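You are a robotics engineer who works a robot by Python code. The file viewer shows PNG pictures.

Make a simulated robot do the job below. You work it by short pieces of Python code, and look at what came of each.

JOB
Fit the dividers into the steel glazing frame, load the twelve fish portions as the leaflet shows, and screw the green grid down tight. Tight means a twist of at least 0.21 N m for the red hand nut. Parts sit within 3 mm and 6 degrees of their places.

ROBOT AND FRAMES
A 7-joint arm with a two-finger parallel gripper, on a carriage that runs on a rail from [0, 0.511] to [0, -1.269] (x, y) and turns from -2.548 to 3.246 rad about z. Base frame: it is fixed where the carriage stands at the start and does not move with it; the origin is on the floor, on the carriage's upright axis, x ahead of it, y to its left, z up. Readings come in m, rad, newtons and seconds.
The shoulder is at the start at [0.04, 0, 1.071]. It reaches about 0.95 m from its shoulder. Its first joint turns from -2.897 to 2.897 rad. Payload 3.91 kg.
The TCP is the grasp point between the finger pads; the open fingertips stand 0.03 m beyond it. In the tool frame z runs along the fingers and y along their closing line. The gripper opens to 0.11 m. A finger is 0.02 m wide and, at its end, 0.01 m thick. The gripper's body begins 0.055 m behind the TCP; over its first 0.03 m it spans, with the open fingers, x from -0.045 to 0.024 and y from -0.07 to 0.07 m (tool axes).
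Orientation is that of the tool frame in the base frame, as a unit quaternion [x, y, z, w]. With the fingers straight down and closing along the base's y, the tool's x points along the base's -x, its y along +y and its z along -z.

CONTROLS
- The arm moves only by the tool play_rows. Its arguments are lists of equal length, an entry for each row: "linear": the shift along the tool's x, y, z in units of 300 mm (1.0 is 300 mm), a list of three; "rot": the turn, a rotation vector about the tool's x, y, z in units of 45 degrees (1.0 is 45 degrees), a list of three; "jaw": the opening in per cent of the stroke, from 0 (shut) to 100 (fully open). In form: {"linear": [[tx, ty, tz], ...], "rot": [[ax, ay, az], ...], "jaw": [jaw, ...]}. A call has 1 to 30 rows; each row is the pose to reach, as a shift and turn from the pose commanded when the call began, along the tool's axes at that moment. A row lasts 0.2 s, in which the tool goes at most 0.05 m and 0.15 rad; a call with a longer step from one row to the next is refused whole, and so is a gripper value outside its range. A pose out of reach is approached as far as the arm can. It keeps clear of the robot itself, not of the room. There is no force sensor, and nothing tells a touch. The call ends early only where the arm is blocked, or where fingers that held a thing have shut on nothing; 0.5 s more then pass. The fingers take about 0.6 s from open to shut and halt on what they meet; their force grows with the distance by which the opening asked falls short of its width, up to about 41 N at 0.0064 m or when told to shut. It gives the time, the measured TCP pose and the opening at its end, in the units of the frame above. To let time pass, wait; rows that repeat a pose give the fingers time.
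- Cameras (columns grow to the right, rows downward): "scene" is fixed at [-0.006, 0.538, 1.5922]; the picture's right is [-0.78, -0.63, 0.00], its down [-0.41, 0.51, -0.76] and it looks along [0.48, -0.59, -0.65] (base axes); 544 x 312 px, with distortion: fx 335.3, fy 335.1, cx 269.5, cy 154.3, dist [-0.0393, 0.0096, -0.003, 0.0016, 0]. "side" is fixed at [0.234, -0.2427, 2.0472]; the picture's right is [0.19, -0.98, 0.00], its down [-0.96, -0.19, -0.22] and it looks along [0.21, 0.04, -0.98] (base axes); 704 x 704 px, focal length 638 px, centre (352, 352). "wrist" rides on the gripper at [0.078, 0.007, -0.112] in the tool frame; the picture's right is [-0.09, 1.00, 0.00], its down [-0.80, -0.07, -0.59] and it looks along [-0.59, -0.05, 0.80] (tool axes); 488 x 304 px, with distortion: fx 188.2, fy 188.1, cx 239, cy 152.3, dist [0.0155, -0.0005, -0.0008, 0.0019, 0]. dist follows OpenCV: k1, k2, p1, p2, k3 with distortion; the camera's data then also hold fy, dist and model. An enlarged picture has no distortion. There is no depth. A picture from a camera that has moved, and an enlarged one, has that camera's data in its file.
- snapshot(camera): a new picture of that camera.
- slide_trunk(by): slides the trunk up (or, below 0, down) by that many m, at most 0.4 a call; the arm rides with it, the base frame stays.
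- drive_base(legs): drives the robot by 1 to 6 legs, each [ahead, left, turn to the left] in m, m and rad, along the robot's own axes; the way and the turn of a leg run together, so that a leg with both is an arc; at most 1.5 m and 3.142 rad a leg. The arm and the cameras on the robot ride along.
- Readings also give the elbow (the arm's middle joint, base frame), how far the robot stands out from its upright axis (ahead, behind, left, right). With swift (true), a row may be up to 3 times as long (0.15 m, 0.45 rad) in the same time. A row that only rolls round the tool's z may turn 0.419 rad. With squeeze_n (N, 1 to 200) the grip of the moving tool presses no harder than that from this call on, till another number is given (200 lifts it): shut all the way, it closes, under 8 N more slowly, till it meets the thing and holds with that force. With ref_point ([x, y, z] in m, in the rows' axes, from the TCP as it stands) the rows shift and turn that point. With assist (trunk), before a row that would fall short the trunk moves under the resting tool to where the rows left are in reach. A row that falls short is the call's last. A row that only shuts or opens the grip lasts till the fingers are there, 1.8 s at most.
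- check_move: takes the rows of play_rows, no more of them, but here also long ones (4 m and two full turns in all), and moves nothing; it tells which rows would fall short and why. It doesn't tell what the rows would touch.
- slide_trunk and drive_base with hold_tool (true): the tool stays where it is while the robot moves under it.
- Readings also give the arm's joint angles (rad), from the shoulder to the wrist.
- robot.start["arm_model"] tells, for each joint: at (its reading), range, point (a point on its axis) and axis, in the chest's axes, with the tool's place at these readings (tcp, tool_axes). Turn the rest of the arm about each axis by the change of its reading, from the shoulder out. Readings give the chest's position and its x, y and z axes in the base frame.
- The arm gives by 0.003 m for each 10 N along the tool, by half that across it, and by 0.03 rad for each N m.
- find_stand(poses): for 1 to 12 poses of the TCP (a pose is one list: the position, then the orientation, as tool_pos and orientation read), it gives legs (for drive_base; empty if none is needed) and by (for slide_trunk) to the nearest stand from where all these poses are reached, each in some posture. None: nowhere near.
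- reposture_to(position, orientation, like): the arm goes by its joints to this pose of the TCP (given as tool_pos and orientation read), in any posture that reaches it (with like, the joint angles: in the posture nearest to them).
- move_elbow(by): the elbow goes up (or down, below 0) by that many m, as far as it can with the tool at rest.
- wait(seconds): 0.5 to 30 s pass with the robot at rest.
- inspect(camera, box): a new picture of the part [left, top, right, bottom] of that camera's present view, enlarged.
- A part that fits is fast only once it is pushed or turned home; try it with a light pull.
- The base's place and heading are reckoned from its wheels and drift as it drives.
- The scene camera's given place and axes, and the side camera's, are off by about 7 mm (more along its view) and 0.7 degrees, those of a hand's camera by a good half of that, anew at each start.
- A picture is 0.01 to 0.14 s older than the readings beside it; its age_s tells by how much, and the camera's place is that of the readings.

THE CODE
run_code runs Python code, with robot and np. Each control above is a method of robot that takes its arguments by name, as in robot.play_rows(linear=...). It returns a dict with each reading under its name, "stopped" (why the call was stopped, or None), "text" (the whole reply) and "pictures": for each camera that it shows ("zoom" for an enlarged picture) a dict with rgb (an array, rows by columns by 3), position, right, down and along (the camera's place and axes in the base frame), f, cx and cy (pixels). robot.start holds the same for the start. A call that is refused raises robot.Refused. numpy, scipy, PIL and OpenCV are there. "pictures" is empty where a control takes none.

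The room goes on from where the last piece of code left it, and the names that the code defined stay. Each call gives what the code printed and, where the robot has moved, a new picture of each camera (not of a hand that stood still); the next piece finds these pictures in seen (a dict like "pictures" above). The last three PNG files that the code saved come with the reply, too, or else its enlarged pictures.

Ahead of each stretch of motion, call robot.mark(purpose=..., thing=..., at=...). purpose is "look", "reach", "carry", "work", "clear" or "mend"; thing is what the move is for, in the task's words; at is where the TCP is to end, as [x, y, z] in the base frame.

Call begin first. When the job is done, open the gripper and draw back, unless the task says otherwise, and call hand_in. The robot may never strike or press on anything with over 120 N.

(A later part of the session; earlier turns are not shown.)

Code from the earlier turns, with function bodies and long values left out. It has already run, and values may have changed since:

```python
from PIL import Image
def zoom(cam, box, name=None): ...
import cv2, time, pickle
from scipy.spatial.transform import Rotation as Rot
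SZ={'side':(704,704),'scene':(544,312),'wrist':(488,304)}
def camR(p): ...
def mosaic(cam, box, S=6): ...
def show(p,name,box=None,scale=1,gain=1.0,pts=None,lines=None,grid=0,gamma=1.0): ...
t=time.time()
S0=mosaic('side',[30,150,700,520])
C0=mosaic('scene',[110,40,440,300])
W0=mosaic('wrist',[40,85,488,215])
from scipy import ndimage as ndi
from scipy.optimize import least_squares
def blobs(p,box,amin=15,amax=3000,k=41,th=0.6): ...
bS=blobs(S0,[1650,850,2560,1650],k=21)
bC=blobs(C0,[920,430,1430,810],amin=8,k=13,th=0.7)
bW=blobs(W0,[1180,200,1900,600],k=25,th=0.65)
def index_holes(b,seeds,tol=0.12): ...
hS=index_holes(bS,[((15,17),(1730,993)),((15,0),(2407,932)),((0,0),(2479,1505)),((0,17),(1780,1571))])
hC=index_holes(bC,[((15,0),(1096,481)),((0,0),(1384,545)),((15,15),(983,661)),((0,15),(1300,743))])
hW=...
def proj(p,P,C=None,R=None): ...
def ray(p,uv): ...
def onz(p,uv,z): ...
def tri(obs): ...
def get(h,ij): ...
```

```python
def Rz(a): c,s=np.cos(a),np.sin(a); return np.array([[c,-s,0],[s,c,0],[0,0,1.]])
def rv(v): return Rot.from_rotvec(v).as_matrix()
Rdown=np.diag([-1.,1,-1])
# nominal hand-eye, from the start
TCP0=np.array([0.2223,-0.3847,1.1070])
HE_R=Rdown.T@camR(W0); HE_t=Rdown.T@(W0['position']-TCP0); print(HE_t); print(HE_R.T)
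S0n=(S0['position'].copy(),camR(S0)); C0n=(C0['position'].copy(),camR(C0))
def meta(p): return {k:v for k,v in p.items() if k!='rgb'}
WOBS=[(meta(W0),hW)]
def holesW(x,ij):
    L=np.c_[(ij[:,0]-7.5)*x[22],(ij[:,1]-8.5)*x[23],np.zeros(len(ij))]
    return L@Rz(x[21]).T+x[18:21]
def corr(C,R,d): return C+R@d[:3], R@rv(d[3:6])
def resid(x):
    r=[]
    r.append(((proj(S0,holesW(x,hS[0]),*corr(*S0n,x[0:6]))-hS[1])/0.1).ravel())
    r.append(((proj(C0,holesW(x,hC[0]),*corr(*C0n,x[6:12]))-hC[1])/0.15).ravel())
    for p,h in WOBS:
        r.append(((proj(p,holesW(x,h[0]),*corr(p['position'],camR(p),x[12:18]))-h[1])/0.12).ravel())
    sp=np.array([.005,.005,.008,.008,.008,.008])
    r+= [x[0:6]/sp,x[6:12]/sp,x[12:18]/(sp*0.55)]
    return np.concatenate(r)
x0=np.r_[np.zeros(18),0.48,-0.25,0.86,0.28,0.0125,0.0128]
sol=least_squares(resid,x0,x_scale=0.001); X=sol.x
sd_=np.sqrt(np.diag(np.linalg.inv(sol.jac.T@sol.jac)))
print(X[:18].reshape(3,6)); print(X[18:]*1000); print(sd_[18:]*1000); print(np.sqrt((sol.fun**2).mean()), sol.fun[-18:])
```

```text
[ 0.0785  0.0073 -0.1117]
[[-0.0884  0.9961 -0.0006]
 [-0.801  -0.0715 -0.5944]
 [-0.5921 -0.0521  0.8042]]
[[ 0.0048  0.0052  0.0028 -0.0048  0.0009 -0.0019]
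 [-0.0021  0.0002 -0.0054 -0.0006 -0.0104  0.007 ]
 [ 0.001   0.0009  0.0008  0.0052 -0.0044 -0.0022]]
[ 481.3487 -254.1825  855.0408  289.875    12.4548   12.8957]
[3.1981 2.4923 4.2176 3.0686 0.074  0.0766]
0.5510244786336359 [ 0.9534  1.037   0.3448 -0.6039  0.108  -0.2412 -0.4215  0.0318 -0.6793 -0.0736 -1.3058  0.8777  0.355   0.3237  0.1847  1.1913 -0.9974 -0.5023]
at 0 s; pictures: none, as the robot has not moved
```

```python
def fix(p):
    q=dict(p); cam=p['cam']
    if cam=='side': C,R=corr(*S0n,X[0:6])
    elif cam=='scene': C,R=corr(*C0n,X[6:12])
    else: C,R=corr(p['position'],camR(p),X[12:18])
    q.update(position=C,right=R[:,0],down=R[:,1],along=R[:,2]); return q
def toF(P): return (np.asarray(P)-X[18:21])@Rz(X[21])
def frF(L): return np.asarray(L,float)@Rz(X[21]).T+X[18:21]
S,C,W=fix(S0),fix(C0),fix(W0)
def T(s=None,c=None,w=None):
    o=[(p,u) for p,u in ((S,s),(C,c),(W,w)) if u is not None]
    P,e=tri(o); return P,np.array(e)*1000
for n,a in dict(farstud=((2063,803),(980,493.5),None),nearstud=((2152,1636),(1414,590.5),(1515.5,350)),
   farsh=((2062,820),(979.5,516),None),nearsh=((2149,1640),(1410,616),(1503,322)),
   corner_in_fr=((2431,897),(1092,452),None),corner_out_fr=((2452,871),(1084,443),None),corner_in_nr=((2510,1515),(1400,519),(1215,448)),
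   corner_out_nr=((2538,1538),(1416,515),(1190,438)),corner_out_nl=((1735,1613),(1309,772),(1866,229)),corner_bot_nl=((1739,1621),(1306,801),(1838,201)),
   plate=((2084,1702),(1417,694),(1525,215))).items():
    P,e=T(*a); print(n,P,toF(P)*1000,e)
def ortho(p,origin,ex,ey,xr,yr,res=0.0002):
    # picture of a plane: columns along ex, rows along ey
    u=np.arange(xr[0],xr[1],res)+res/2; v=np.arange(yr[0],yr[1],res)+res/2
    U,V=np.meshgrid(u,v); P=origin+U[...,None]*ex+V[...,None]*ey
    q=(proj(p,P)-0.5).astype(np.float32)
    return cv2.remap(p['rgb'],q[...,0],q[...,1],cv2.INTER_CUBIC)
a=np.hstack([show(S0,None,[1915,905,1975,965],8),show(S0,None,[2160,885,2220,945],8),show(S0,None,[2425,1015,2485,1075],8)])
b=np.hstack([show(S0,None,[1975,1540,2035,1600],8),show(S0,None,[2235,1515,2295,1575],8),show(S0,None,[1695,1235,1755,1295],8)])
Image.fromarray(np.vstack([a,b])).save('a.png')
show(C0,'b.png',[1260,250,1680,530],3.5,gain=1.8,grid=20)
show(S0,'c.png',[2640,1150,3500,1880],1.6,gain=1.5,gamma=0.7,grid=50)
```

```text
farstud [ 0.6055 -0.217   0.9081] [129.5999   0.1409  53.0746] [0.3764 0.3764]
nearstud [ 0.3573 -0.2911  0.9096] [-129.4266    0.0498   54.6001] [0.3317 0.3406 0.1792]
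farsh [ 0.6057 -0.2172  0.8915] [129.781   -0.0667  36.4249] [0.0701 0.0701]
nearsh [ 0.3576 -0.2913  0.8916] [-129.1591   -0.1819   36.5937] [0.2393 0.1235 0.2198]
corner_in_fr [ 0.6097 -0.3368  0.872 ] [  99.4046 -115.8398   17.0077] [0.0943 0.0943]
corner_out_fr [ 0.6197 -0.3419  0.8721] [ 107.4737 -123.5444   17.046 ] [0.0315 0.0315]
corner_in_nr [ 0.4193 -0.394   0.872 ] [ -99.3903 -116.2964   16.9514] [0.3178 0.1467 0.3122]
corner_out_nr [ 0.4138 -0.4035  0.872 ] [-107.4165 -123.8076   16.9447] [0.1816 0.1481 0.2103]
corner_out_nl [ 0.3434 -0.1661  0.8724] [-106.9814  123.8401   17.3283] [0.2    0.2215 0.1369]
corner_bot_nl [ 0.3431 -0.1663  0.8515] [-107.3562  123.7458   -3.5252] [0.0424 0.042  0.0333]
plate [ 0.3388 -0.2766  0.8534] [-143.0196   19.2421   -1.5974] [0.5062 0.5391 0.7793]
at 0 s; pictures: a.png, b.png, c.png
```

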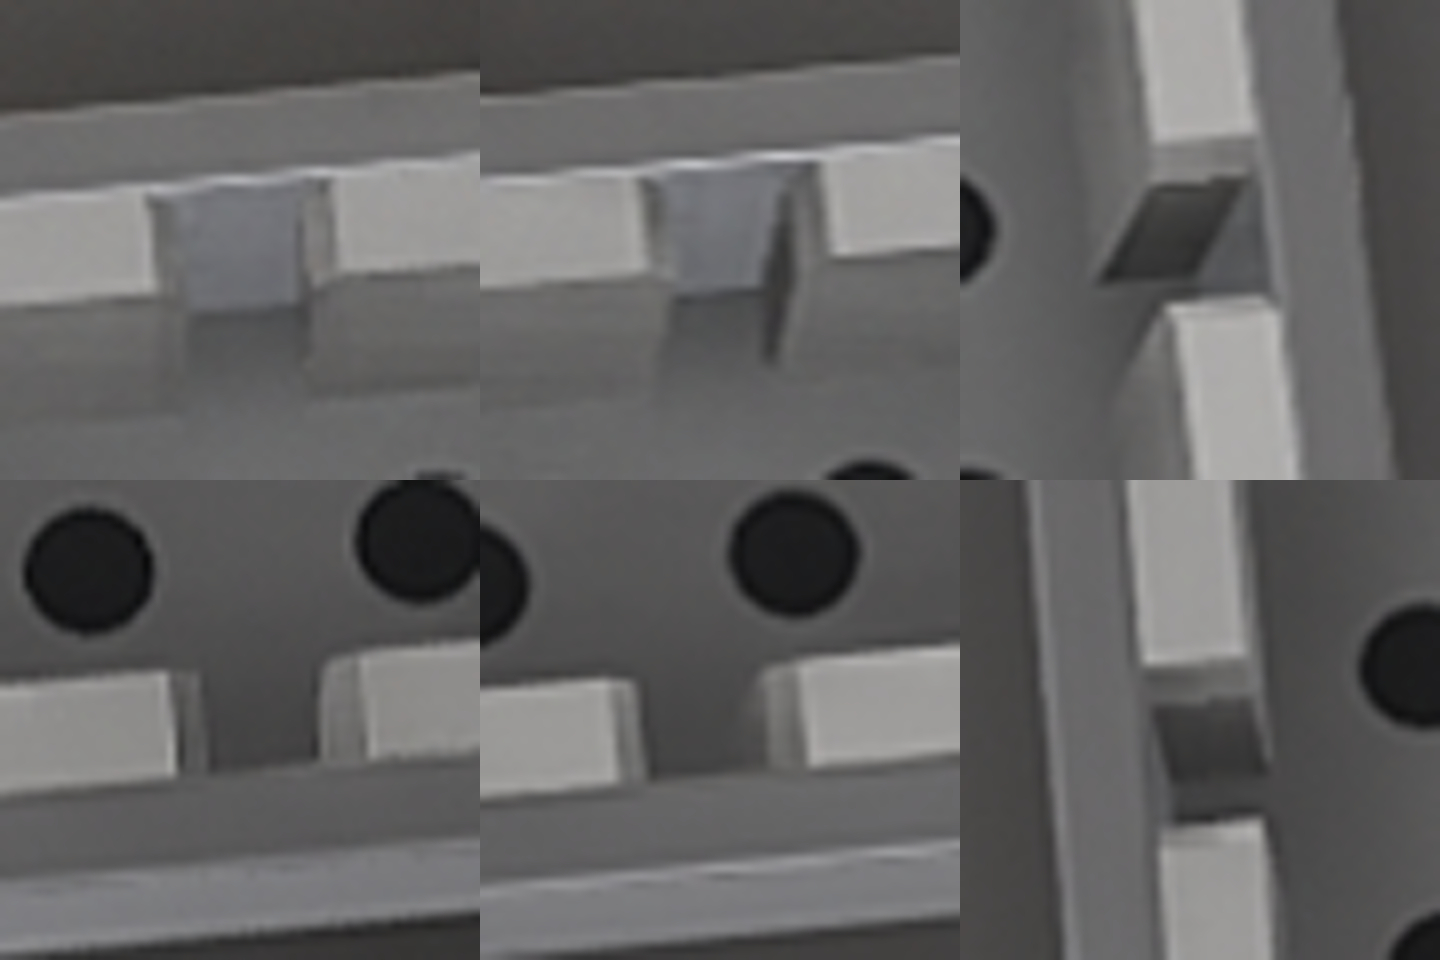

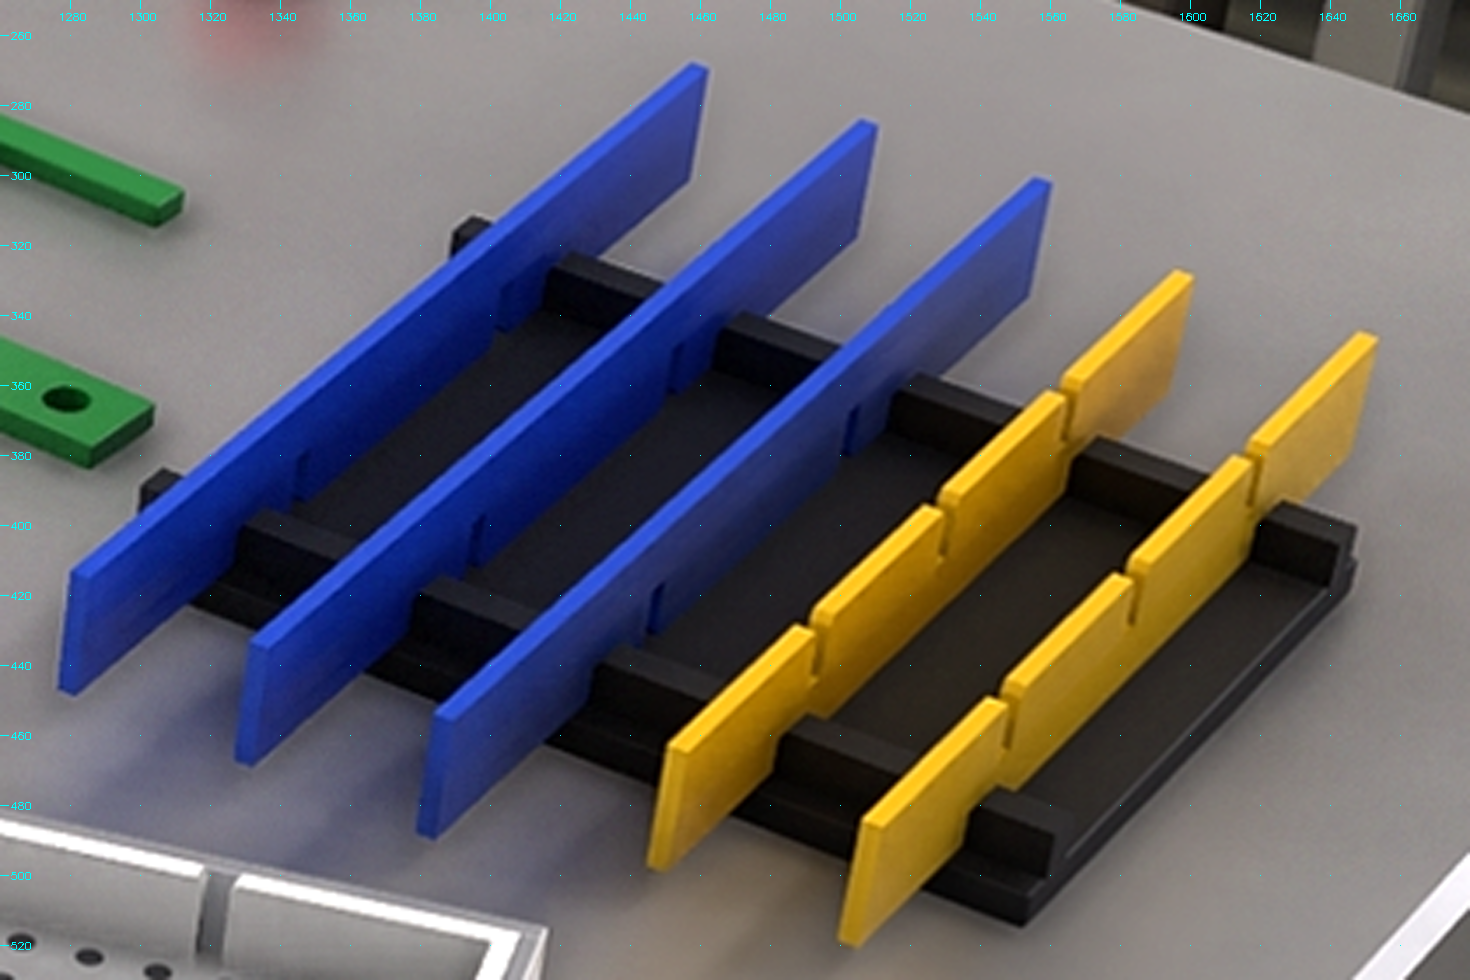

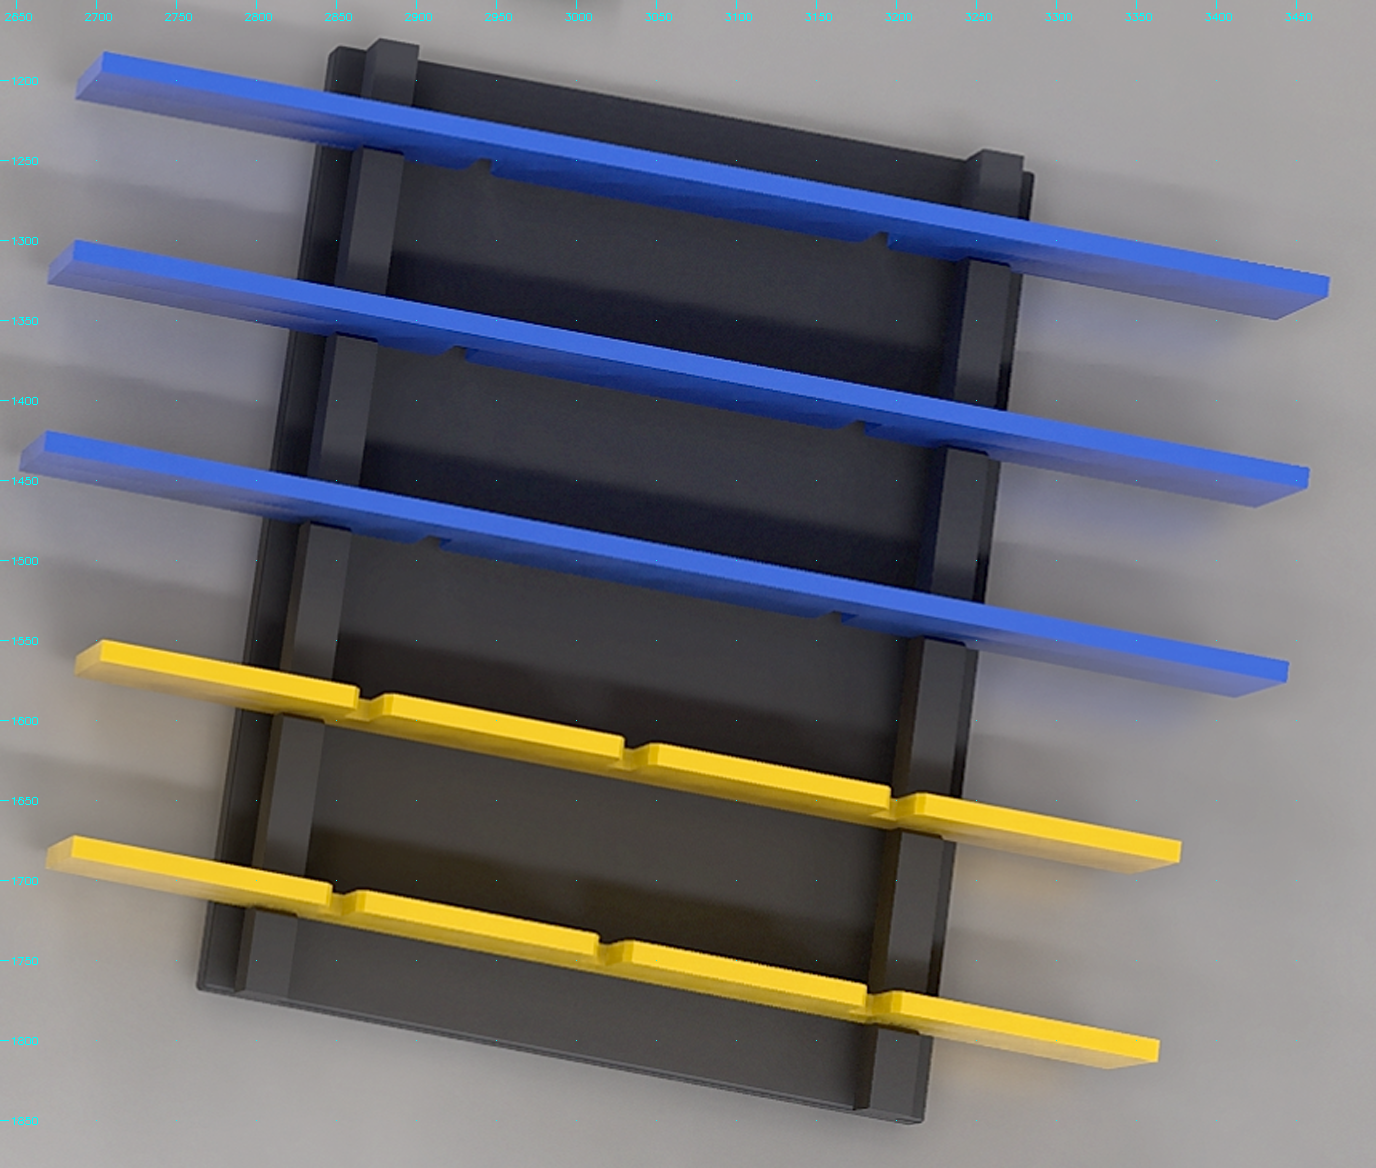

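```python
sp_=lambda u,v:(2640+u/1.6,1150+v/1.6); cp_=lambda u,v:(1260+u/3.5,250+v/3.5)
DIVPX={'b3':((sp_(103,61),cp_(81,571)),(sp_(1329,288),cp_(700,66))),
'b2':((sp_(74,250),cp_(260,640)),(sp_(1309,478),cp_(870,122))),
'b1':((sp_(45,441),cp_(444,712)),(sp_(1288,672),cp_(1043,181))),
'y2':((sp_(101,650),cp_(680,749)),(sp_(1180,852),cp_(1184,273))),
'y1':((sp_(72,846),cp_(873,823)),(sp_(1159,1051),cp_(1368,335)))}
def divs():
    D={}
    for k,(a,b) in DIVPX.items():
        A,ea=T(*a); B,eb=T(*b); z=(A[2]+B[2])/2
        A2=onz(S,a[0],z); B2=onz(S,b[0],z)
        D[k]=((A2+B2)/2,np.arctan2(*(A2-B2)[[1,0]]),np.linalg.norm(A2-B2))
        print(k,A,B,ea[0].round(2),eb[0].round(2),'mid',D[k][0],'ang',np.degrees(D[k][1]).round(2),'len',D[k][2].round(4))
    return D
D=divs()
print('bottom y1',T(sp_(46,867),cp_(860,948)),'top',T(sp_(71,856),cp_(883,827)))
print('bottom b1',T(sp_(20,471),cp_(437,840)),'top',T(sp_(44,451),cp_(454,716)))
# frame's top plane, rectified
Rf=Rz(X[21])
o=ortho(S,frF([0,0,0.017]),-Rf[:,1],-Rf[:,0],(-0.13,0.13),(-0.115,0.115),0.0002)
g=o.mean(2)
def edges(prof,x0,res=0.2,th=2.0):
    d=np.gradient(ndi.gaussian_filter1d(prof,0.7)); out=[]
    for i in range(2,len(d)-2):
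        if abs(d[i])>th and abs(d[i])>=abs(d[i-1]) and abs(d[i])>abs(d[i+1]):
            a,b,c=abs(d[i-1]),abs(d[i]),abs(d[i+1]); out.append((round(float(x0+(i+0.5+0.5*(a-c)/(a-2*b+c))*res),2),round(float(d[i]))))
    return out
ix=lambda mm:int((mm+130)/0.2); iy=lambda mm:int((mm+115)/0.2)
print('far wall along',edges(g[iy(-102.5):iy(-100.8)].mean(0),-130,th=3))
print('near wall along',edges(g[iy(100.8):iy(102.5)].mean(0),-130,th=3))
print('left wall along',edges(g[:,ix(-119):ix(-117.3)].mean(1),-115,th=3))
print('right wall along',edges(g[:,ix(117.3):ix(119)].mean(1),-115,th=3))
print('across X',[e for e in edges(g[:,ix(-30):ix(30)].mean(1),-115,th=1) if abs(e[0])>97])
print('across Y',[e for e in edges(g[iy(10):iy(40)].mean(0),-130,th=1) if abs(e[0])>113])
Image.fromarray(o).save('a.png')
show(C0,'b.png',[940,170,1380,410],3.4,gain=1.8,grid=20)
show(S0,'c.png',[2730,300,3700,1170],1.4,gain=1.5,gamma=0.7,grid=50)
```

```text
b3 [ 0.5298 -0.4349  0.8832] [ 0.5319 -0.6737  0.8822] 0.07 0.09 mid [ 0.5308 -0.5543  0.8827] ang 90.4 len 0.2386
b2 [ 0.4918 -0.4351  0.8835] [ 0.4941 -0.6741  0.8823] 0.02 0.07 mid [ 0.493  -0.5545  0.8829] ang 90.5 len 0.2387
b1 [ 0.454  -0.4353  0.8835] [ 0.4563 -0.6744  0.8821] 0.06 0.01 mid [ 0.4551 -0.5548  0.8828] ang 90.5 len 0.2387
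y2 [ 0.4163 -0.4522  0.8825] [ 0.4183 -0.658   0.8826] 0.23 0.08 mid [ 0.4174 -0.5551  0.8825] ang 90.49 len 0.2059
y1 [ 0.3785 -0.4525  0.8826] [ 0.3805 -0.6585  0.8824] 0.09 0.09 mid [ 0.3795 -0.5555  0.8825] ang 90.48 len 0.206
bottom y1 (array([ 0.3767, -0.4529,  0.8564]), array([0.3124, 0.3124])) top (array([ 0.3767, -0.4526,  0.8825]), array([0.0874, 0.0874]))
bottom b1 (array([ 0.4522, -0.4359,  0.8562]), array([0.2161, 0.2161])) top (array([ 0.4521, -0.4355,  0.8834]), array([0.0435, 0.0435]))
far wall along [(-124.02, 15), (-123.33, -4), (-120.7, -4), (-120.13, 22), (-43.02, -19), (-37.44, -4), (-36.91, 8), (-35.69, 17), (35.77, -19), (36.62, 5), (41.05, -12), (41.78, 9), (42.29, -3), (43.08, 21), (120.26, -18), (123.94, -6)]
near wall along [(-124.0, 21), (-123.38, -6), (-120.74, -5), (-120.09, 25), (-42.95, -25), (-41.82, -7), (-37.35, 17), (-35.65, 11), (35.75, -17), (36.75, -18), (41.66, 11), (42.34, -3), (43.04, 17), (120.17, -16), (123.75, -17)]
left wall along [(-107.53, 11), (-104.16, 15), (-54.58, -22), (-52.84, -11), (-49.05, 3), (-47.94, 17), (-47.34, 13), (-3.71, -21), (-2.09, -11), (0.95, 3), (2.08, -4), (2.71, 31), (3.7, 4), (47.13, -23), (47.86, 3), (48.61, -10), (49.26, -5), (51.19, 5), (53.52, 34), (54.53, 5), (103.62, -21), (104.31, 4), (106.95, 11), (109.89, -25)]
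right wall along [(-107.65, 15), (-104.25, 27), (-54.55, -16), (-52.82, -19), (-49.87, 3), (-48.02, 22), (-3.74, -20), (-2.13, -16), (2.71, 18), (3.65, 7), (47.11, -21), (48.59, -18), (50.29, 4), (53.5, 17), (54.45, 15), (103.62, -25), (104.26, 7), (107.0, 19), (107.52, -15), (109.89, -25)]
across X [(-108.25, -1), (-107.54, 15), (-106.9, -2), (-104.94, -2), (-104.2, 19), (-100.47, 1), (-99.7, -18), (97.73, 3), (98.98, -2), (99.55, 28), (100.26, -3), (102.9, 1), (103.67, -20), (104.31, 3), (106.27, -1), (107.03, 11), (109.75, -12), (110.49, 1)]
across Y [(-124.73, -2), (-124.02, 20), (-123.38, -5), (-120.74, -5), (-120.1, 24), (-116.72, 2), (-116.01, -20), (113.25, 2), (114.78, 2), (116.07, 24), (116.8, -2), (119.49, 2), (120.26, -19), (123.1, 1), (123.8, -12)]
at 0 s; pictures: a.png, b.png, c.png
```

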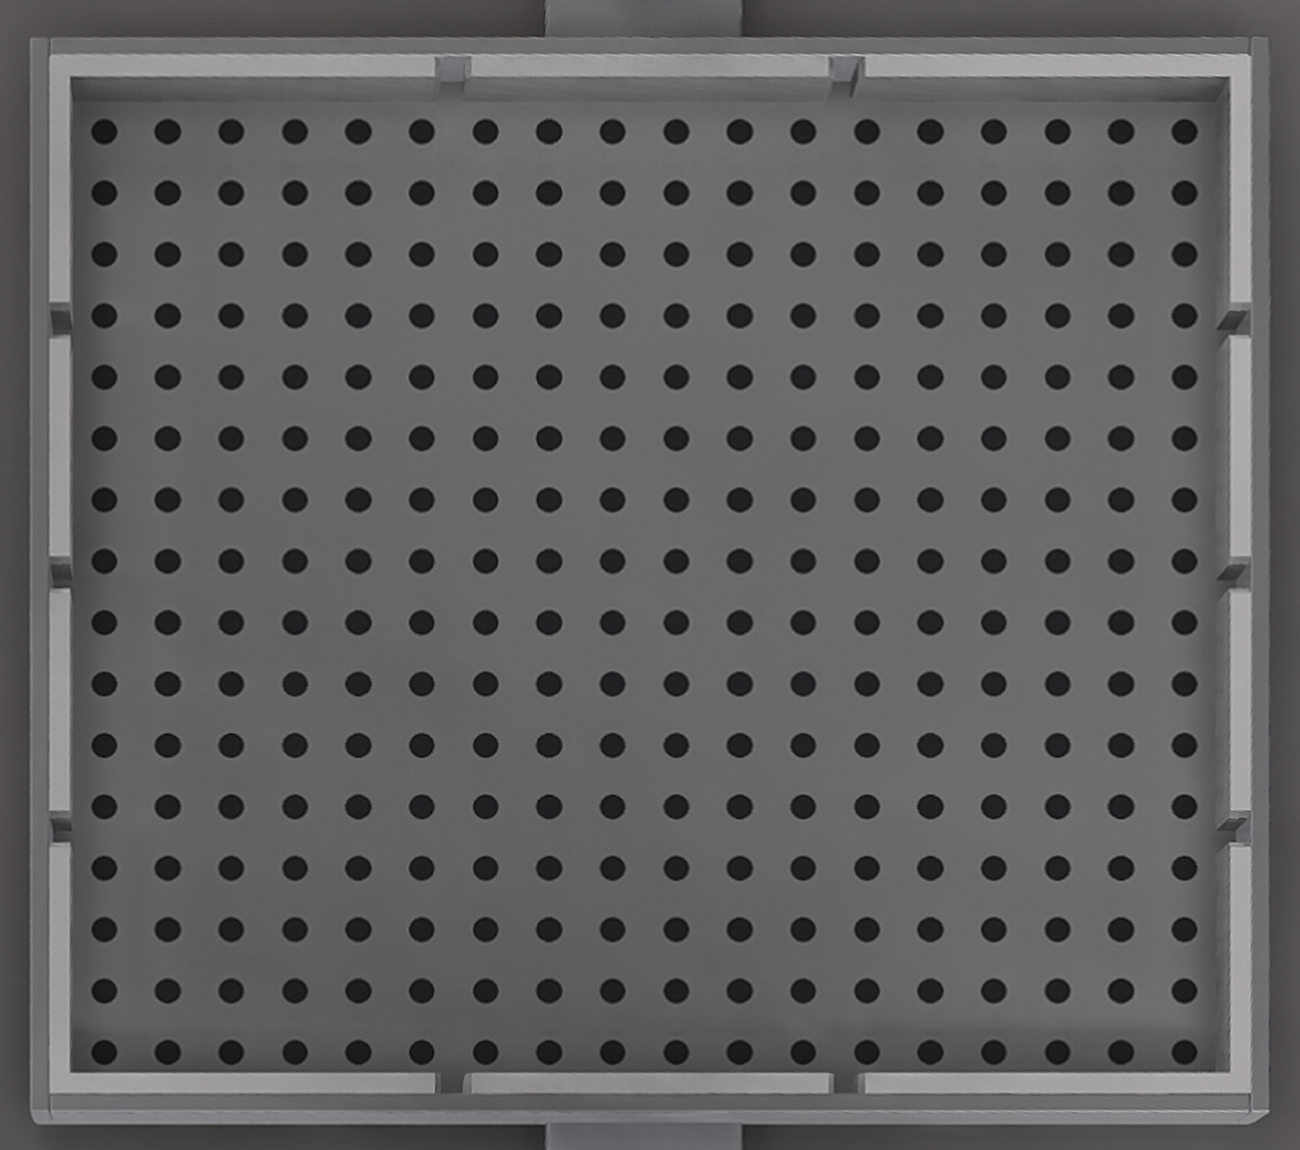

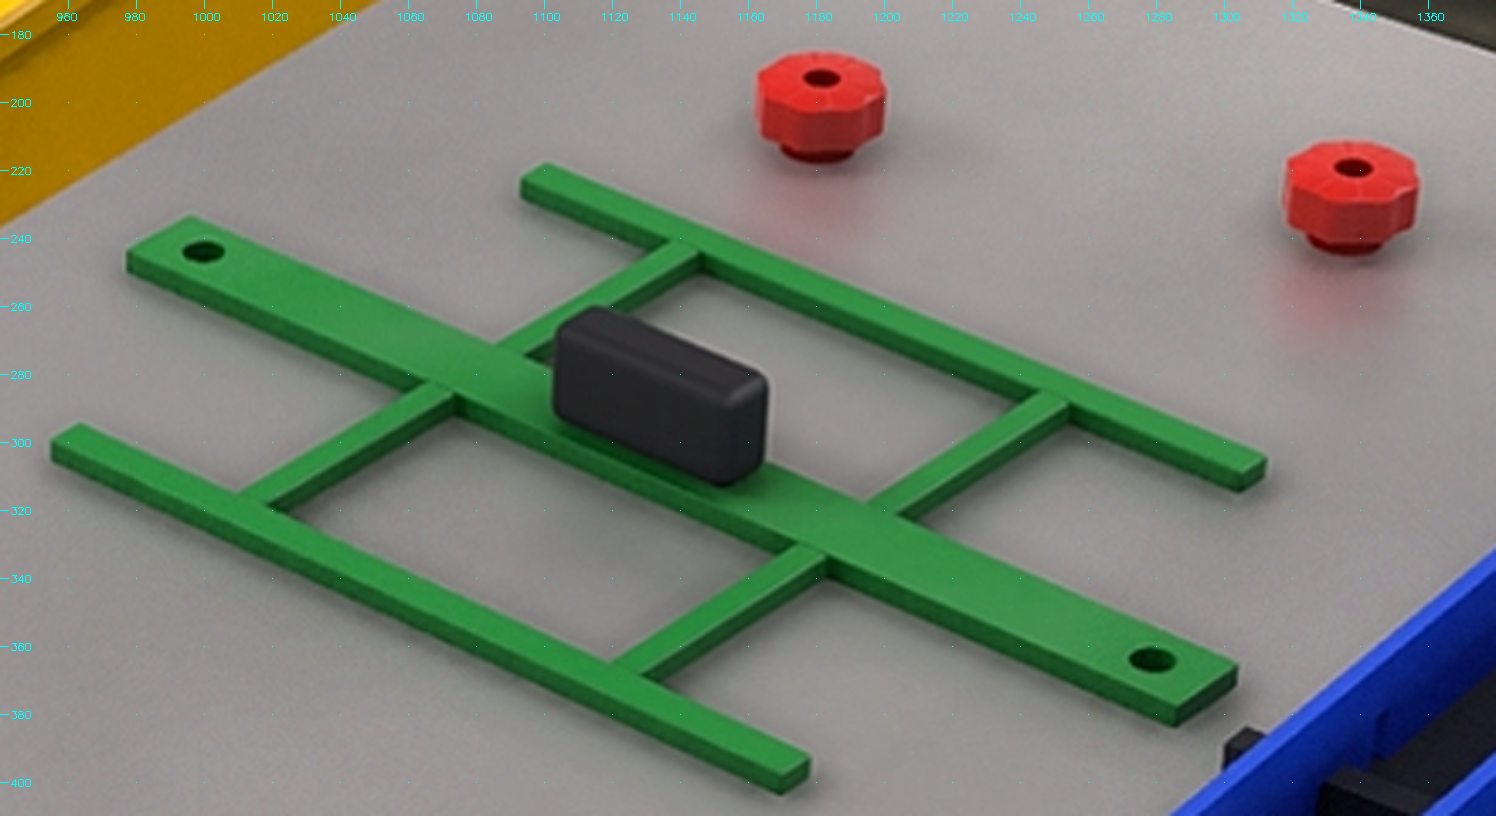

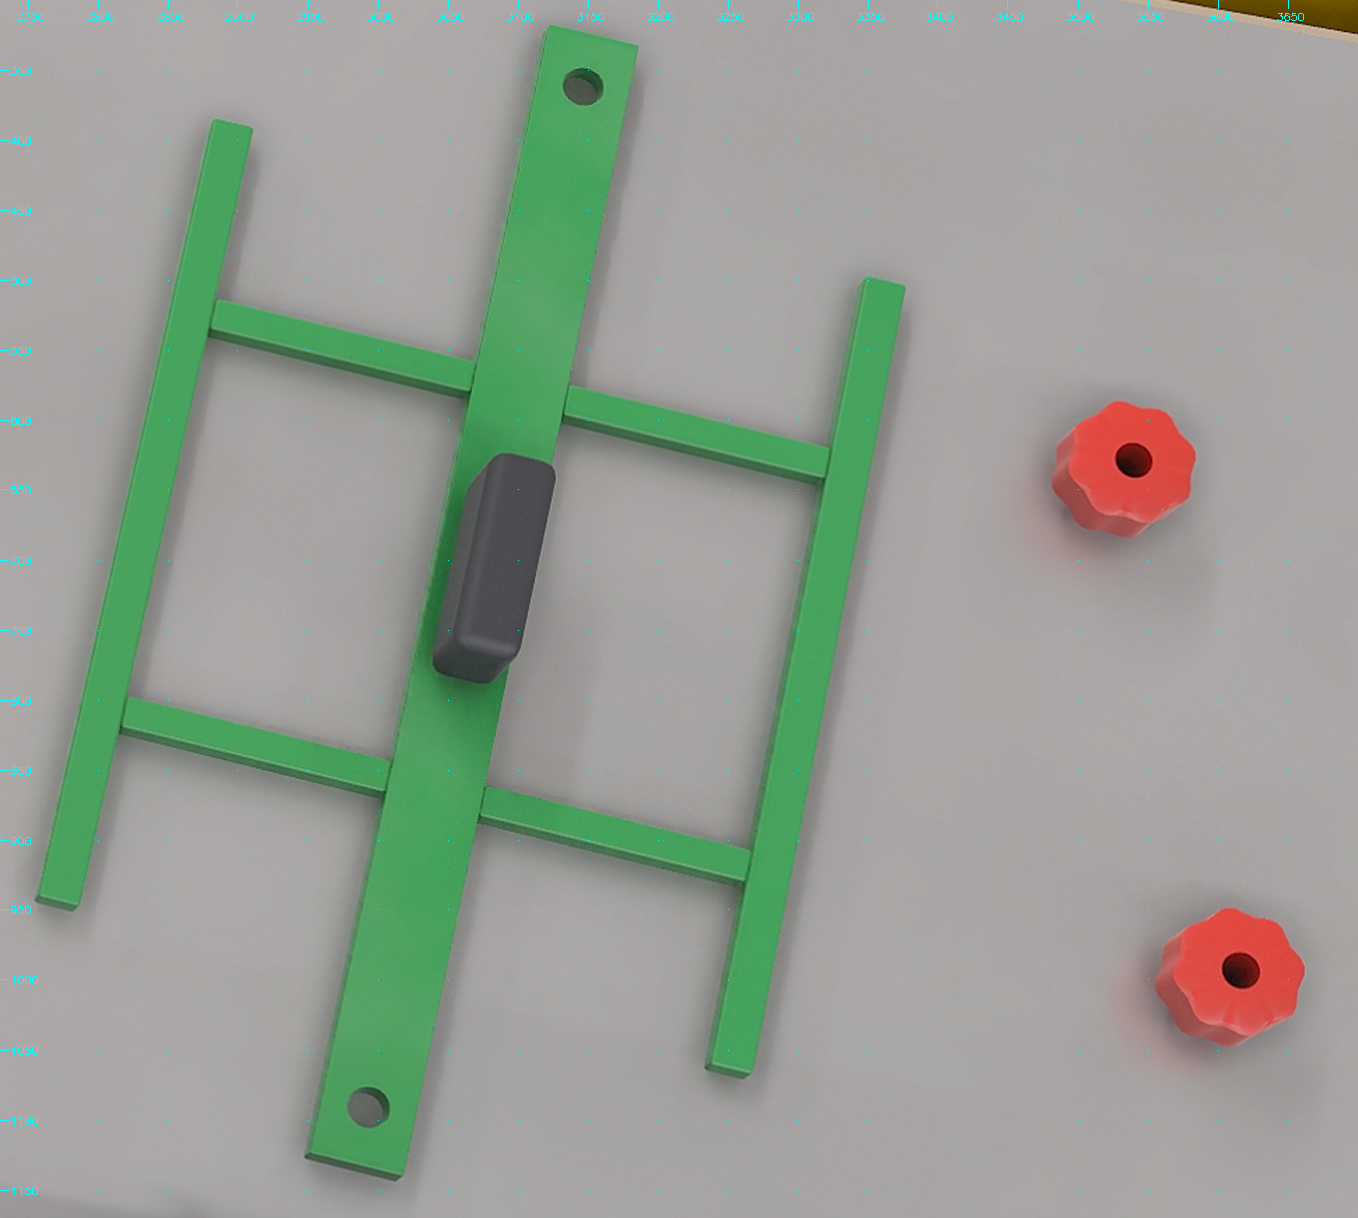

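```python
sg_=lambda u,v:(2730+u/1.4,300+v/1.4); cg_=lambda u,v:(940+u/3.4,170+v/3.4)
GPX=dict(holefar=(sg_(583,87),cg_(203,251.5)),holenear=(sg_(369,1107),cg_(1152,659.5)),nutfar=(sg_(1134,460),cg_(821,78)),nutnear=(sg_(1241,970.5),cg_(1353,168)),
 handle=(sg_(508,552),cg_(666,349)),cornertop=(sg_(305,1153),cg_(1176,708)),cornerbot=(sg_(305,1158),cg_(1175,727)))
for k,a in GPX.items(): print(k,*T(*a))
show(S0,'a.png',[100,100,1500,1600],0.9,gain=1.3,grid=100)
show(C0,'b.png',[80,690,1200,1560],1.3,gain=1.6,grid=50)
```

```text
holefar [ 0.8454 -0.5411  0.8547] [0.1717 0.1717]
holenear [ 0.5869 -0.5254  0.8545] [0.0594 0.0594]
nutfar [ 0.772  -0.6761  0.8657] [0.0908 0.0908]
nutnear [ 0.654  -0.7133  0.8655] [0.0496 0.0496]
handle [ 0.7155 -0.5334  0.8782] [0.4373 0.4373]
cornertop [ 0.5733 -0.5126  0.8545] [0.0273 0.0273]
cornerbot [ 0.5737 -0.5139  0.8492] [0.0298 0.0298]
at 0 s; pictures: a.png, b.png
```

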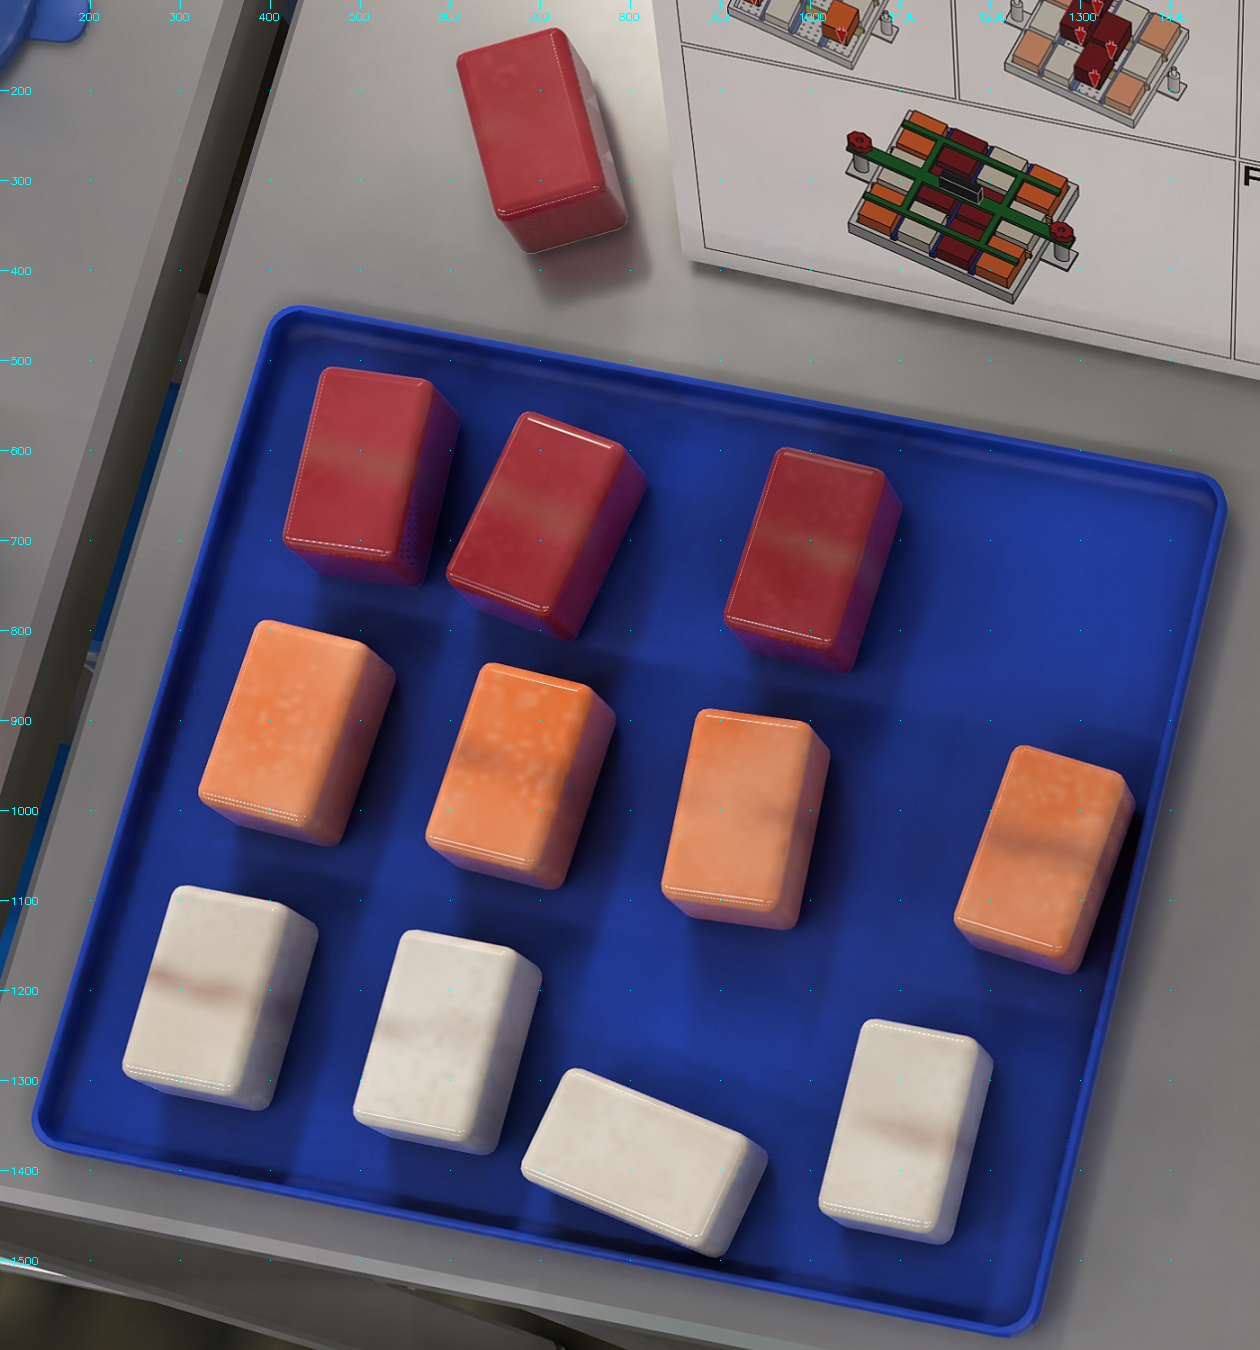

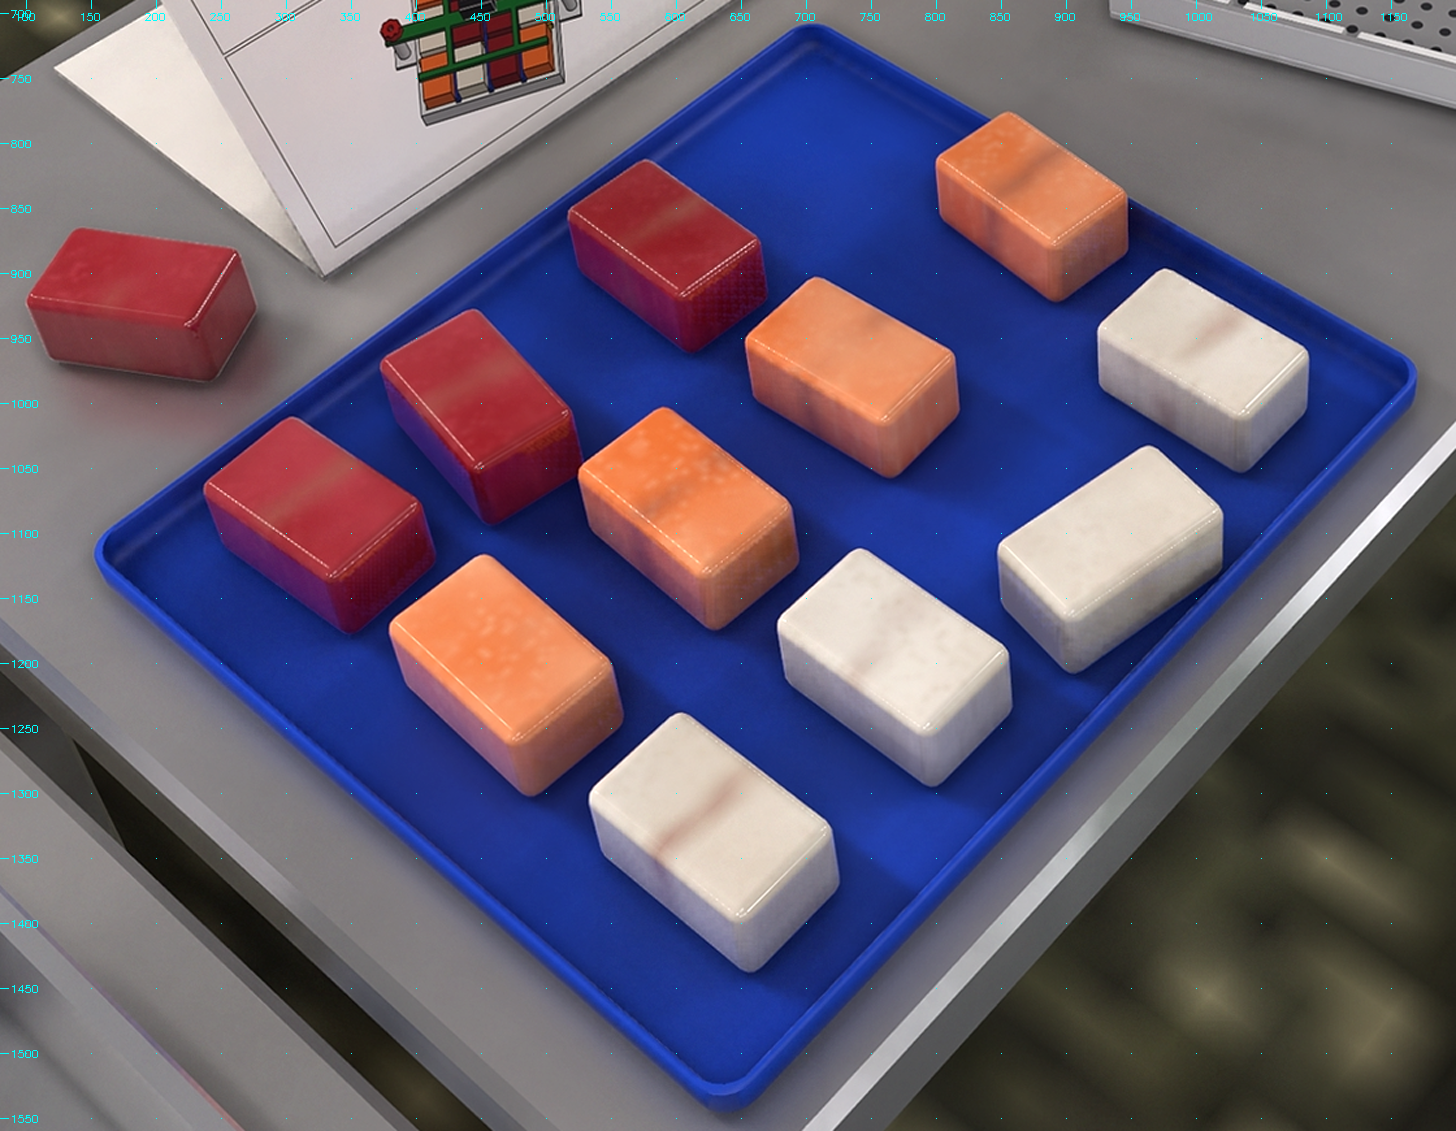

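```python
ss_=lambda u,v:(100+u/0.9,100+v/0.9); cs_=lambda u,v:(80+u/1.3,690+v/1.3)
SEED=dict(w1=(ss_(897,1125),cs_(1200,345)),w2=(ss_(640,1155),cs_(1110,530)),w3=(ss_(432,1035),cs_(895,640)),w4=(ss_(205,990),cs_(710,815)),
 o1=(ss_(1040,850),cs_(1030,180)),o2=(ss_(738,808),cs_(850,350)),o3=(ss_(508,765),cs_(685,490)),o4=(ss_(280,720),cs_(500,645)),
 r1=(ss_(805,548),cs_(665,228)),r2=(ss_(535,512),cs_(475,390)),r3=(ss_(357,462),cs_(315,500)),r4=(ss_(530,122),cs_(135,275)))
def seg(p,seed,kind,rad=220):
    x0,y0=int(max(seed[0]-rad,0)),int(max(seed[1]-rad,0))
    im=cv2.GaussianBlur(p['rgb'][y0:y0+2*rad,x0:x0+2*rad].astype(np.float32),(0,0),0.8)
    R_,G_,B_=im[...,0],im[...,1],im[...,2]
    if kind=='r4': m=(R_/(G_+1)>1.42)
    elif kind[0]=='r': m=(R_>0.33*B_+4)&(R_>G_)
    else: m=(R_>0.62*B_)
    m=ndi.binary_opening(m,iterations=2)
    lab,n=ndi.label(ndi.binary_erosion(m,iterations=12)); core=lab==lab[int(seed[1]-y0),int(seed[0]-x0)]
    m=ndi.binary_fill_holes(m&ndi.binary_dilation(core,iterations=18))
    ys,xs=np.nonzero(m); pts=np.c_[xs+x0+0.5,ys+y0+0.5]
    return cv2.convexHull(pts.astype(np.float32))[:,0]
ANG=np.linspace(0,2*np.pi,72,endpoint=False); DIRS=np.c_[np.cos(ANG),np.sin(ANG)]
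SG=np.array([(a,b,c) for a in(-1,1) for b in(-1,1) for c in(-1,1)],float)
def support(p,c,yaw,dim,r,Rm=None):
    Rm=Rz(yaw) if Rm is None else Rm
    P=(SG*(np.array(dim)/2-r))@Rm.T+c
    q=(P-p['position'])@camR(p); uv=proj(p,P); n=q[:,:2]/q[:,2:]
    return (uv@DIRS.T+(p['f']*r/q[:,2])[:,None]*np.sqrt(1+(n@DIRS.T)**2)).max(0)
HULL={k:(seg(S0,a,k),seg(C0,b,k)) for k,(a,b) in SEED.items()}
def boxlines(p,c,yaw,dim,col=(0,255,0),Rm=None):
    Rm=Rz(yaw) if Rm is None else Rm
    P=proj(p,(SG*np.array(dim)/2)@Rm.T+c)
    return [(P[i],P[j],col) for i in range(8) for j in range(i) if np.abs(SG[i]-SG[j]).sum()==2]
def fitportions(verbose=True):
    out={}
    for k,(hs,hc) in HULL.items():
        P,_=T(*SEED[k]); ms=(hs@DIRS.T).max(0)+0.3; mc=(hc@DIRS.T).max(0)+0.3
        f=lambda x:np.r_[support(S,x[:3],x[3],x[4:7],x[7])-ms,support(C,x[:3],x[3],x[4:7],x[7])-mc]
        s=least_squares(f,np.r_[P-[0,0,.018],{'w2':1.4,'r4':0.5}.get(k,0),.07,.042,.036,.004],x_scale=[.001]*3+[.02]+[.001]*4,loss='soft_l1',f_scale=0.5)
        out[k]=s.x
        if verbose: print(k,s.x[:3],np.degrees(s.x[3]).round(1),(s.x[4:]*1000).round(1),np.sqrt((s.fun**2).mean()).round(2))
    return out
PO=fitportions()
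show(S0,'a.png',[100,100,1500,1600],0.8,gain=1.3,lines=sum([boxlines(S,x[:3],x[3],x[4:7]) for x in PO.values()],[]))
# leaflet corners
LS=fix(dict(zoom('side',[150,55,410,265]),cam='side'))
for n,a,b in [('top left',(14,97),(6/0.6,215/0.6)),('top right',(687,231),(407/0.6,40/0.6)),('bot left',(64,500),(197/0.6,541/0.6)),('bot right',(617,615),(531/0.6,318/0.6))]:
    print(n,tri([(LS,a),(C,b)]))
```

```text
w1 [0.3832 0.0415 0.8712] 0.3 [69.3 41.5 35.7  4.8] 0.59
w2 [0.355  0.1272 0.8713] 78.9 [69.7 41.8 36.5  5.4] 0.76
w3 [0.3831 0.2049 0.871 ] 0.1 [69.6 41.8 35.9  5.2] 0.59
w4 [0.3828 0.2866 0.8709] 0.2 [69.5 41.5 35.8  4.9] 0.52
o1 [ 0.4667 -0.0022  0.9352] -4.0 [ 22.8 -15.7 162.1 -54.2] 75.87
o2 [0.4808 0.1234 0.8707] 3.2 [70.2 42.1 36.7  5.5] 0.4
o3 [0.4807 0.2052 0.8708] -2.6 [70.  42.  36.7  5.3] 2.62
o4 [0.4805 0.2868 0.8708] -2.8 [70.  42.  36.9  5.4] 0.47
r1 [0.5783 0.1236 0.8709] -2.8 [70.1 42.1 37.   5.4] 0.5
r2 [0.5719 0.2202 0.8712] -9.3 [70.5 42.  37.   5.4] 2.17
r3 [0.578  0.287  0.8712] 3.3 [70.2 42.  37.   5.4] 0.56
r4 [0.7183 0.2631 0.867 ] 28.5 [68.5 40.3 35.7  4.2] 0.97
top left (array([0.8376, 0.2018, 1.114 ]), [0.0004755462710990272, 0.000475546271099066])
top right (array([ 0.8282, -0.2169,  1.1121]), [0.0008730358922589502, 0.0008730358922587433])
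bot left (array([0.689 , 0.205 , 0.8534]), [0.0008232896818736093, 0.000823289681873726])
bot right (array([ 0.6797, -0.2132,  0.8504]), [0.001050670641605643, 0.0010506706416056055])
at 0 s; pictures: a.png
```

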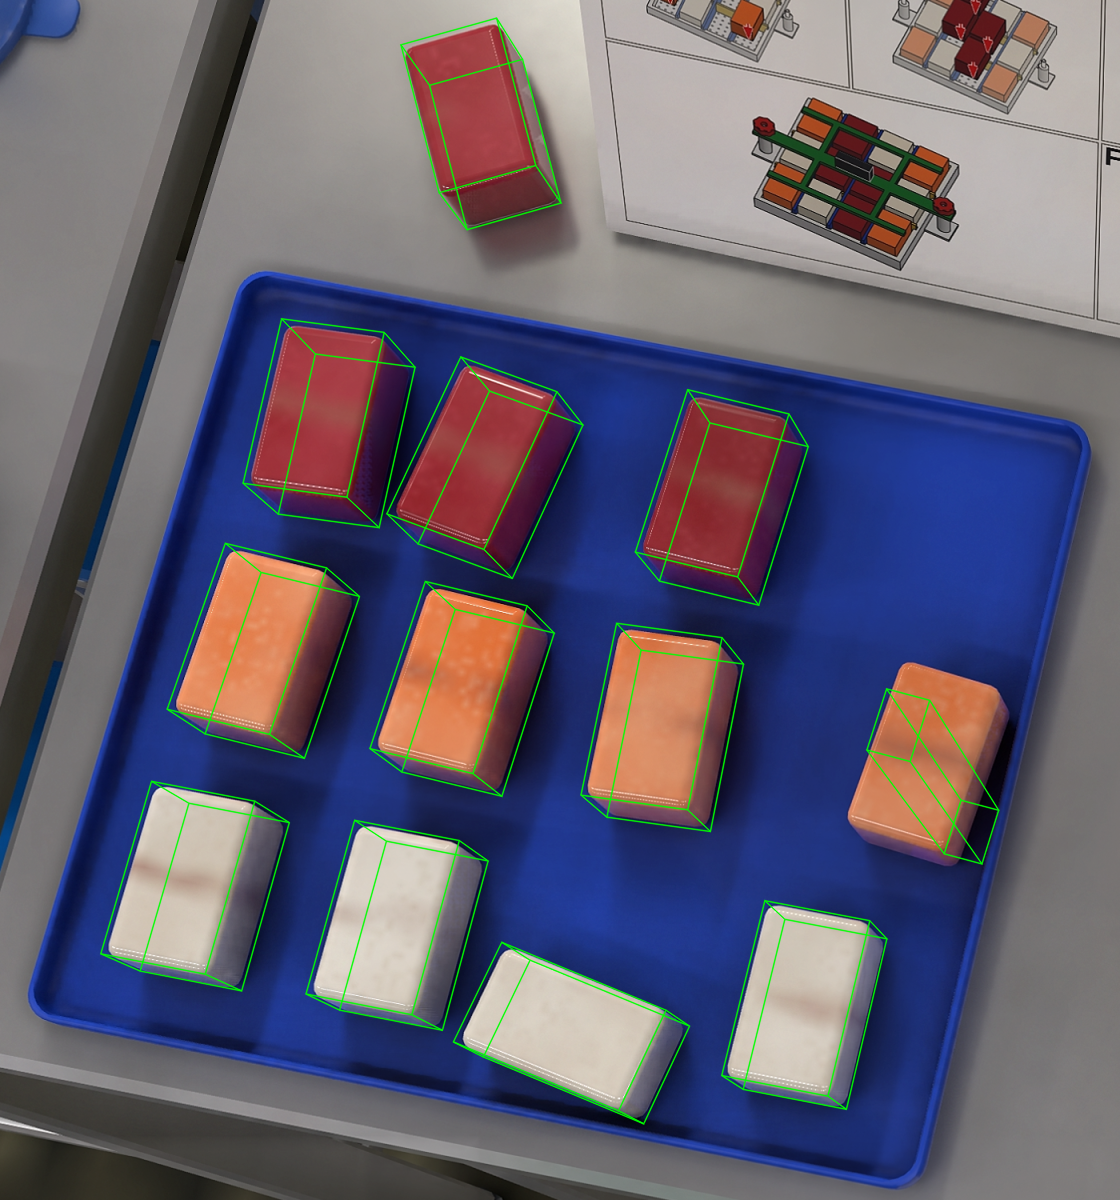

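```python
def seg2(p,seed,rad=220):
    x0,y0=int(max(seed[0]-rad,0)),int(max(seed[1]-rad,0))
    im=cv2.GaussianBlur(p['rgb'][y0:y0+2*rad,x0:x0+2*rad].astype(np.float32),(0,0),0.8)
    R_,G_,B_=im[...,0],im[...,1],im[...,2]
    m=(R_>0.62*B_)&(R_>1.18*G_)
    m=ndi.binary_opening(m,iterations=2)
    lab,n=ndi.label(ndi.binary_erosion(m,iterations=12)); core=lab==lab[int(seed[1]-y0),int(seed[0]-x0)]
    m=ndi.binary_fill_holes(m&ndi.binary_dilation(core,iterations=18))
    ys,xs=np.nonzero(m); pts=np.c_[xs+x0+0.5,ys+y0+0.5]
    return cv2.convexHull(pts.astype(np.float32))[:,0]
HULL['o1']=(seg2(S0,SEED['o1'][0]),seg2(C0,SEED['o1'][1]))
PO=fitportions(False); print(PO['o1'])
def toolpose(p):
    R=camR(p)@HE_R.T; return p['position']-R@HE_t,R
def fingerlines(p,P,R,w):
    L=[]
    for s in(-1,1): L+=boxlines(p,P+R@np.array([0,s*(w/2+0.005),0.015]),0,[.02,.01,.03],Rm=R)
    return L
P,R=toolpose(W0)
a=np.hstack([show(W0,None,[600,200,900,560],2.4,gain=2,lines=fingerlines(W,P,R,.11),grid=50),show(W0,None,[1550,130,1850,490],2.4,gain=2,lines=fingerlines(W,P,R,.11),grid=50)])
Image.fromarray(a).save('a.png')
show(C0,'b.png',[1690,130,1920,420],4,gain=2.5,lines=fingerlines(C,P,R,.11),grid=20)
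```

```text
[ 0.4869  0.0167  0.8709 -0.1     0.0696  0.0421  0.0369  0.0053]
at 0 s; pictures: a.png, b.png
```

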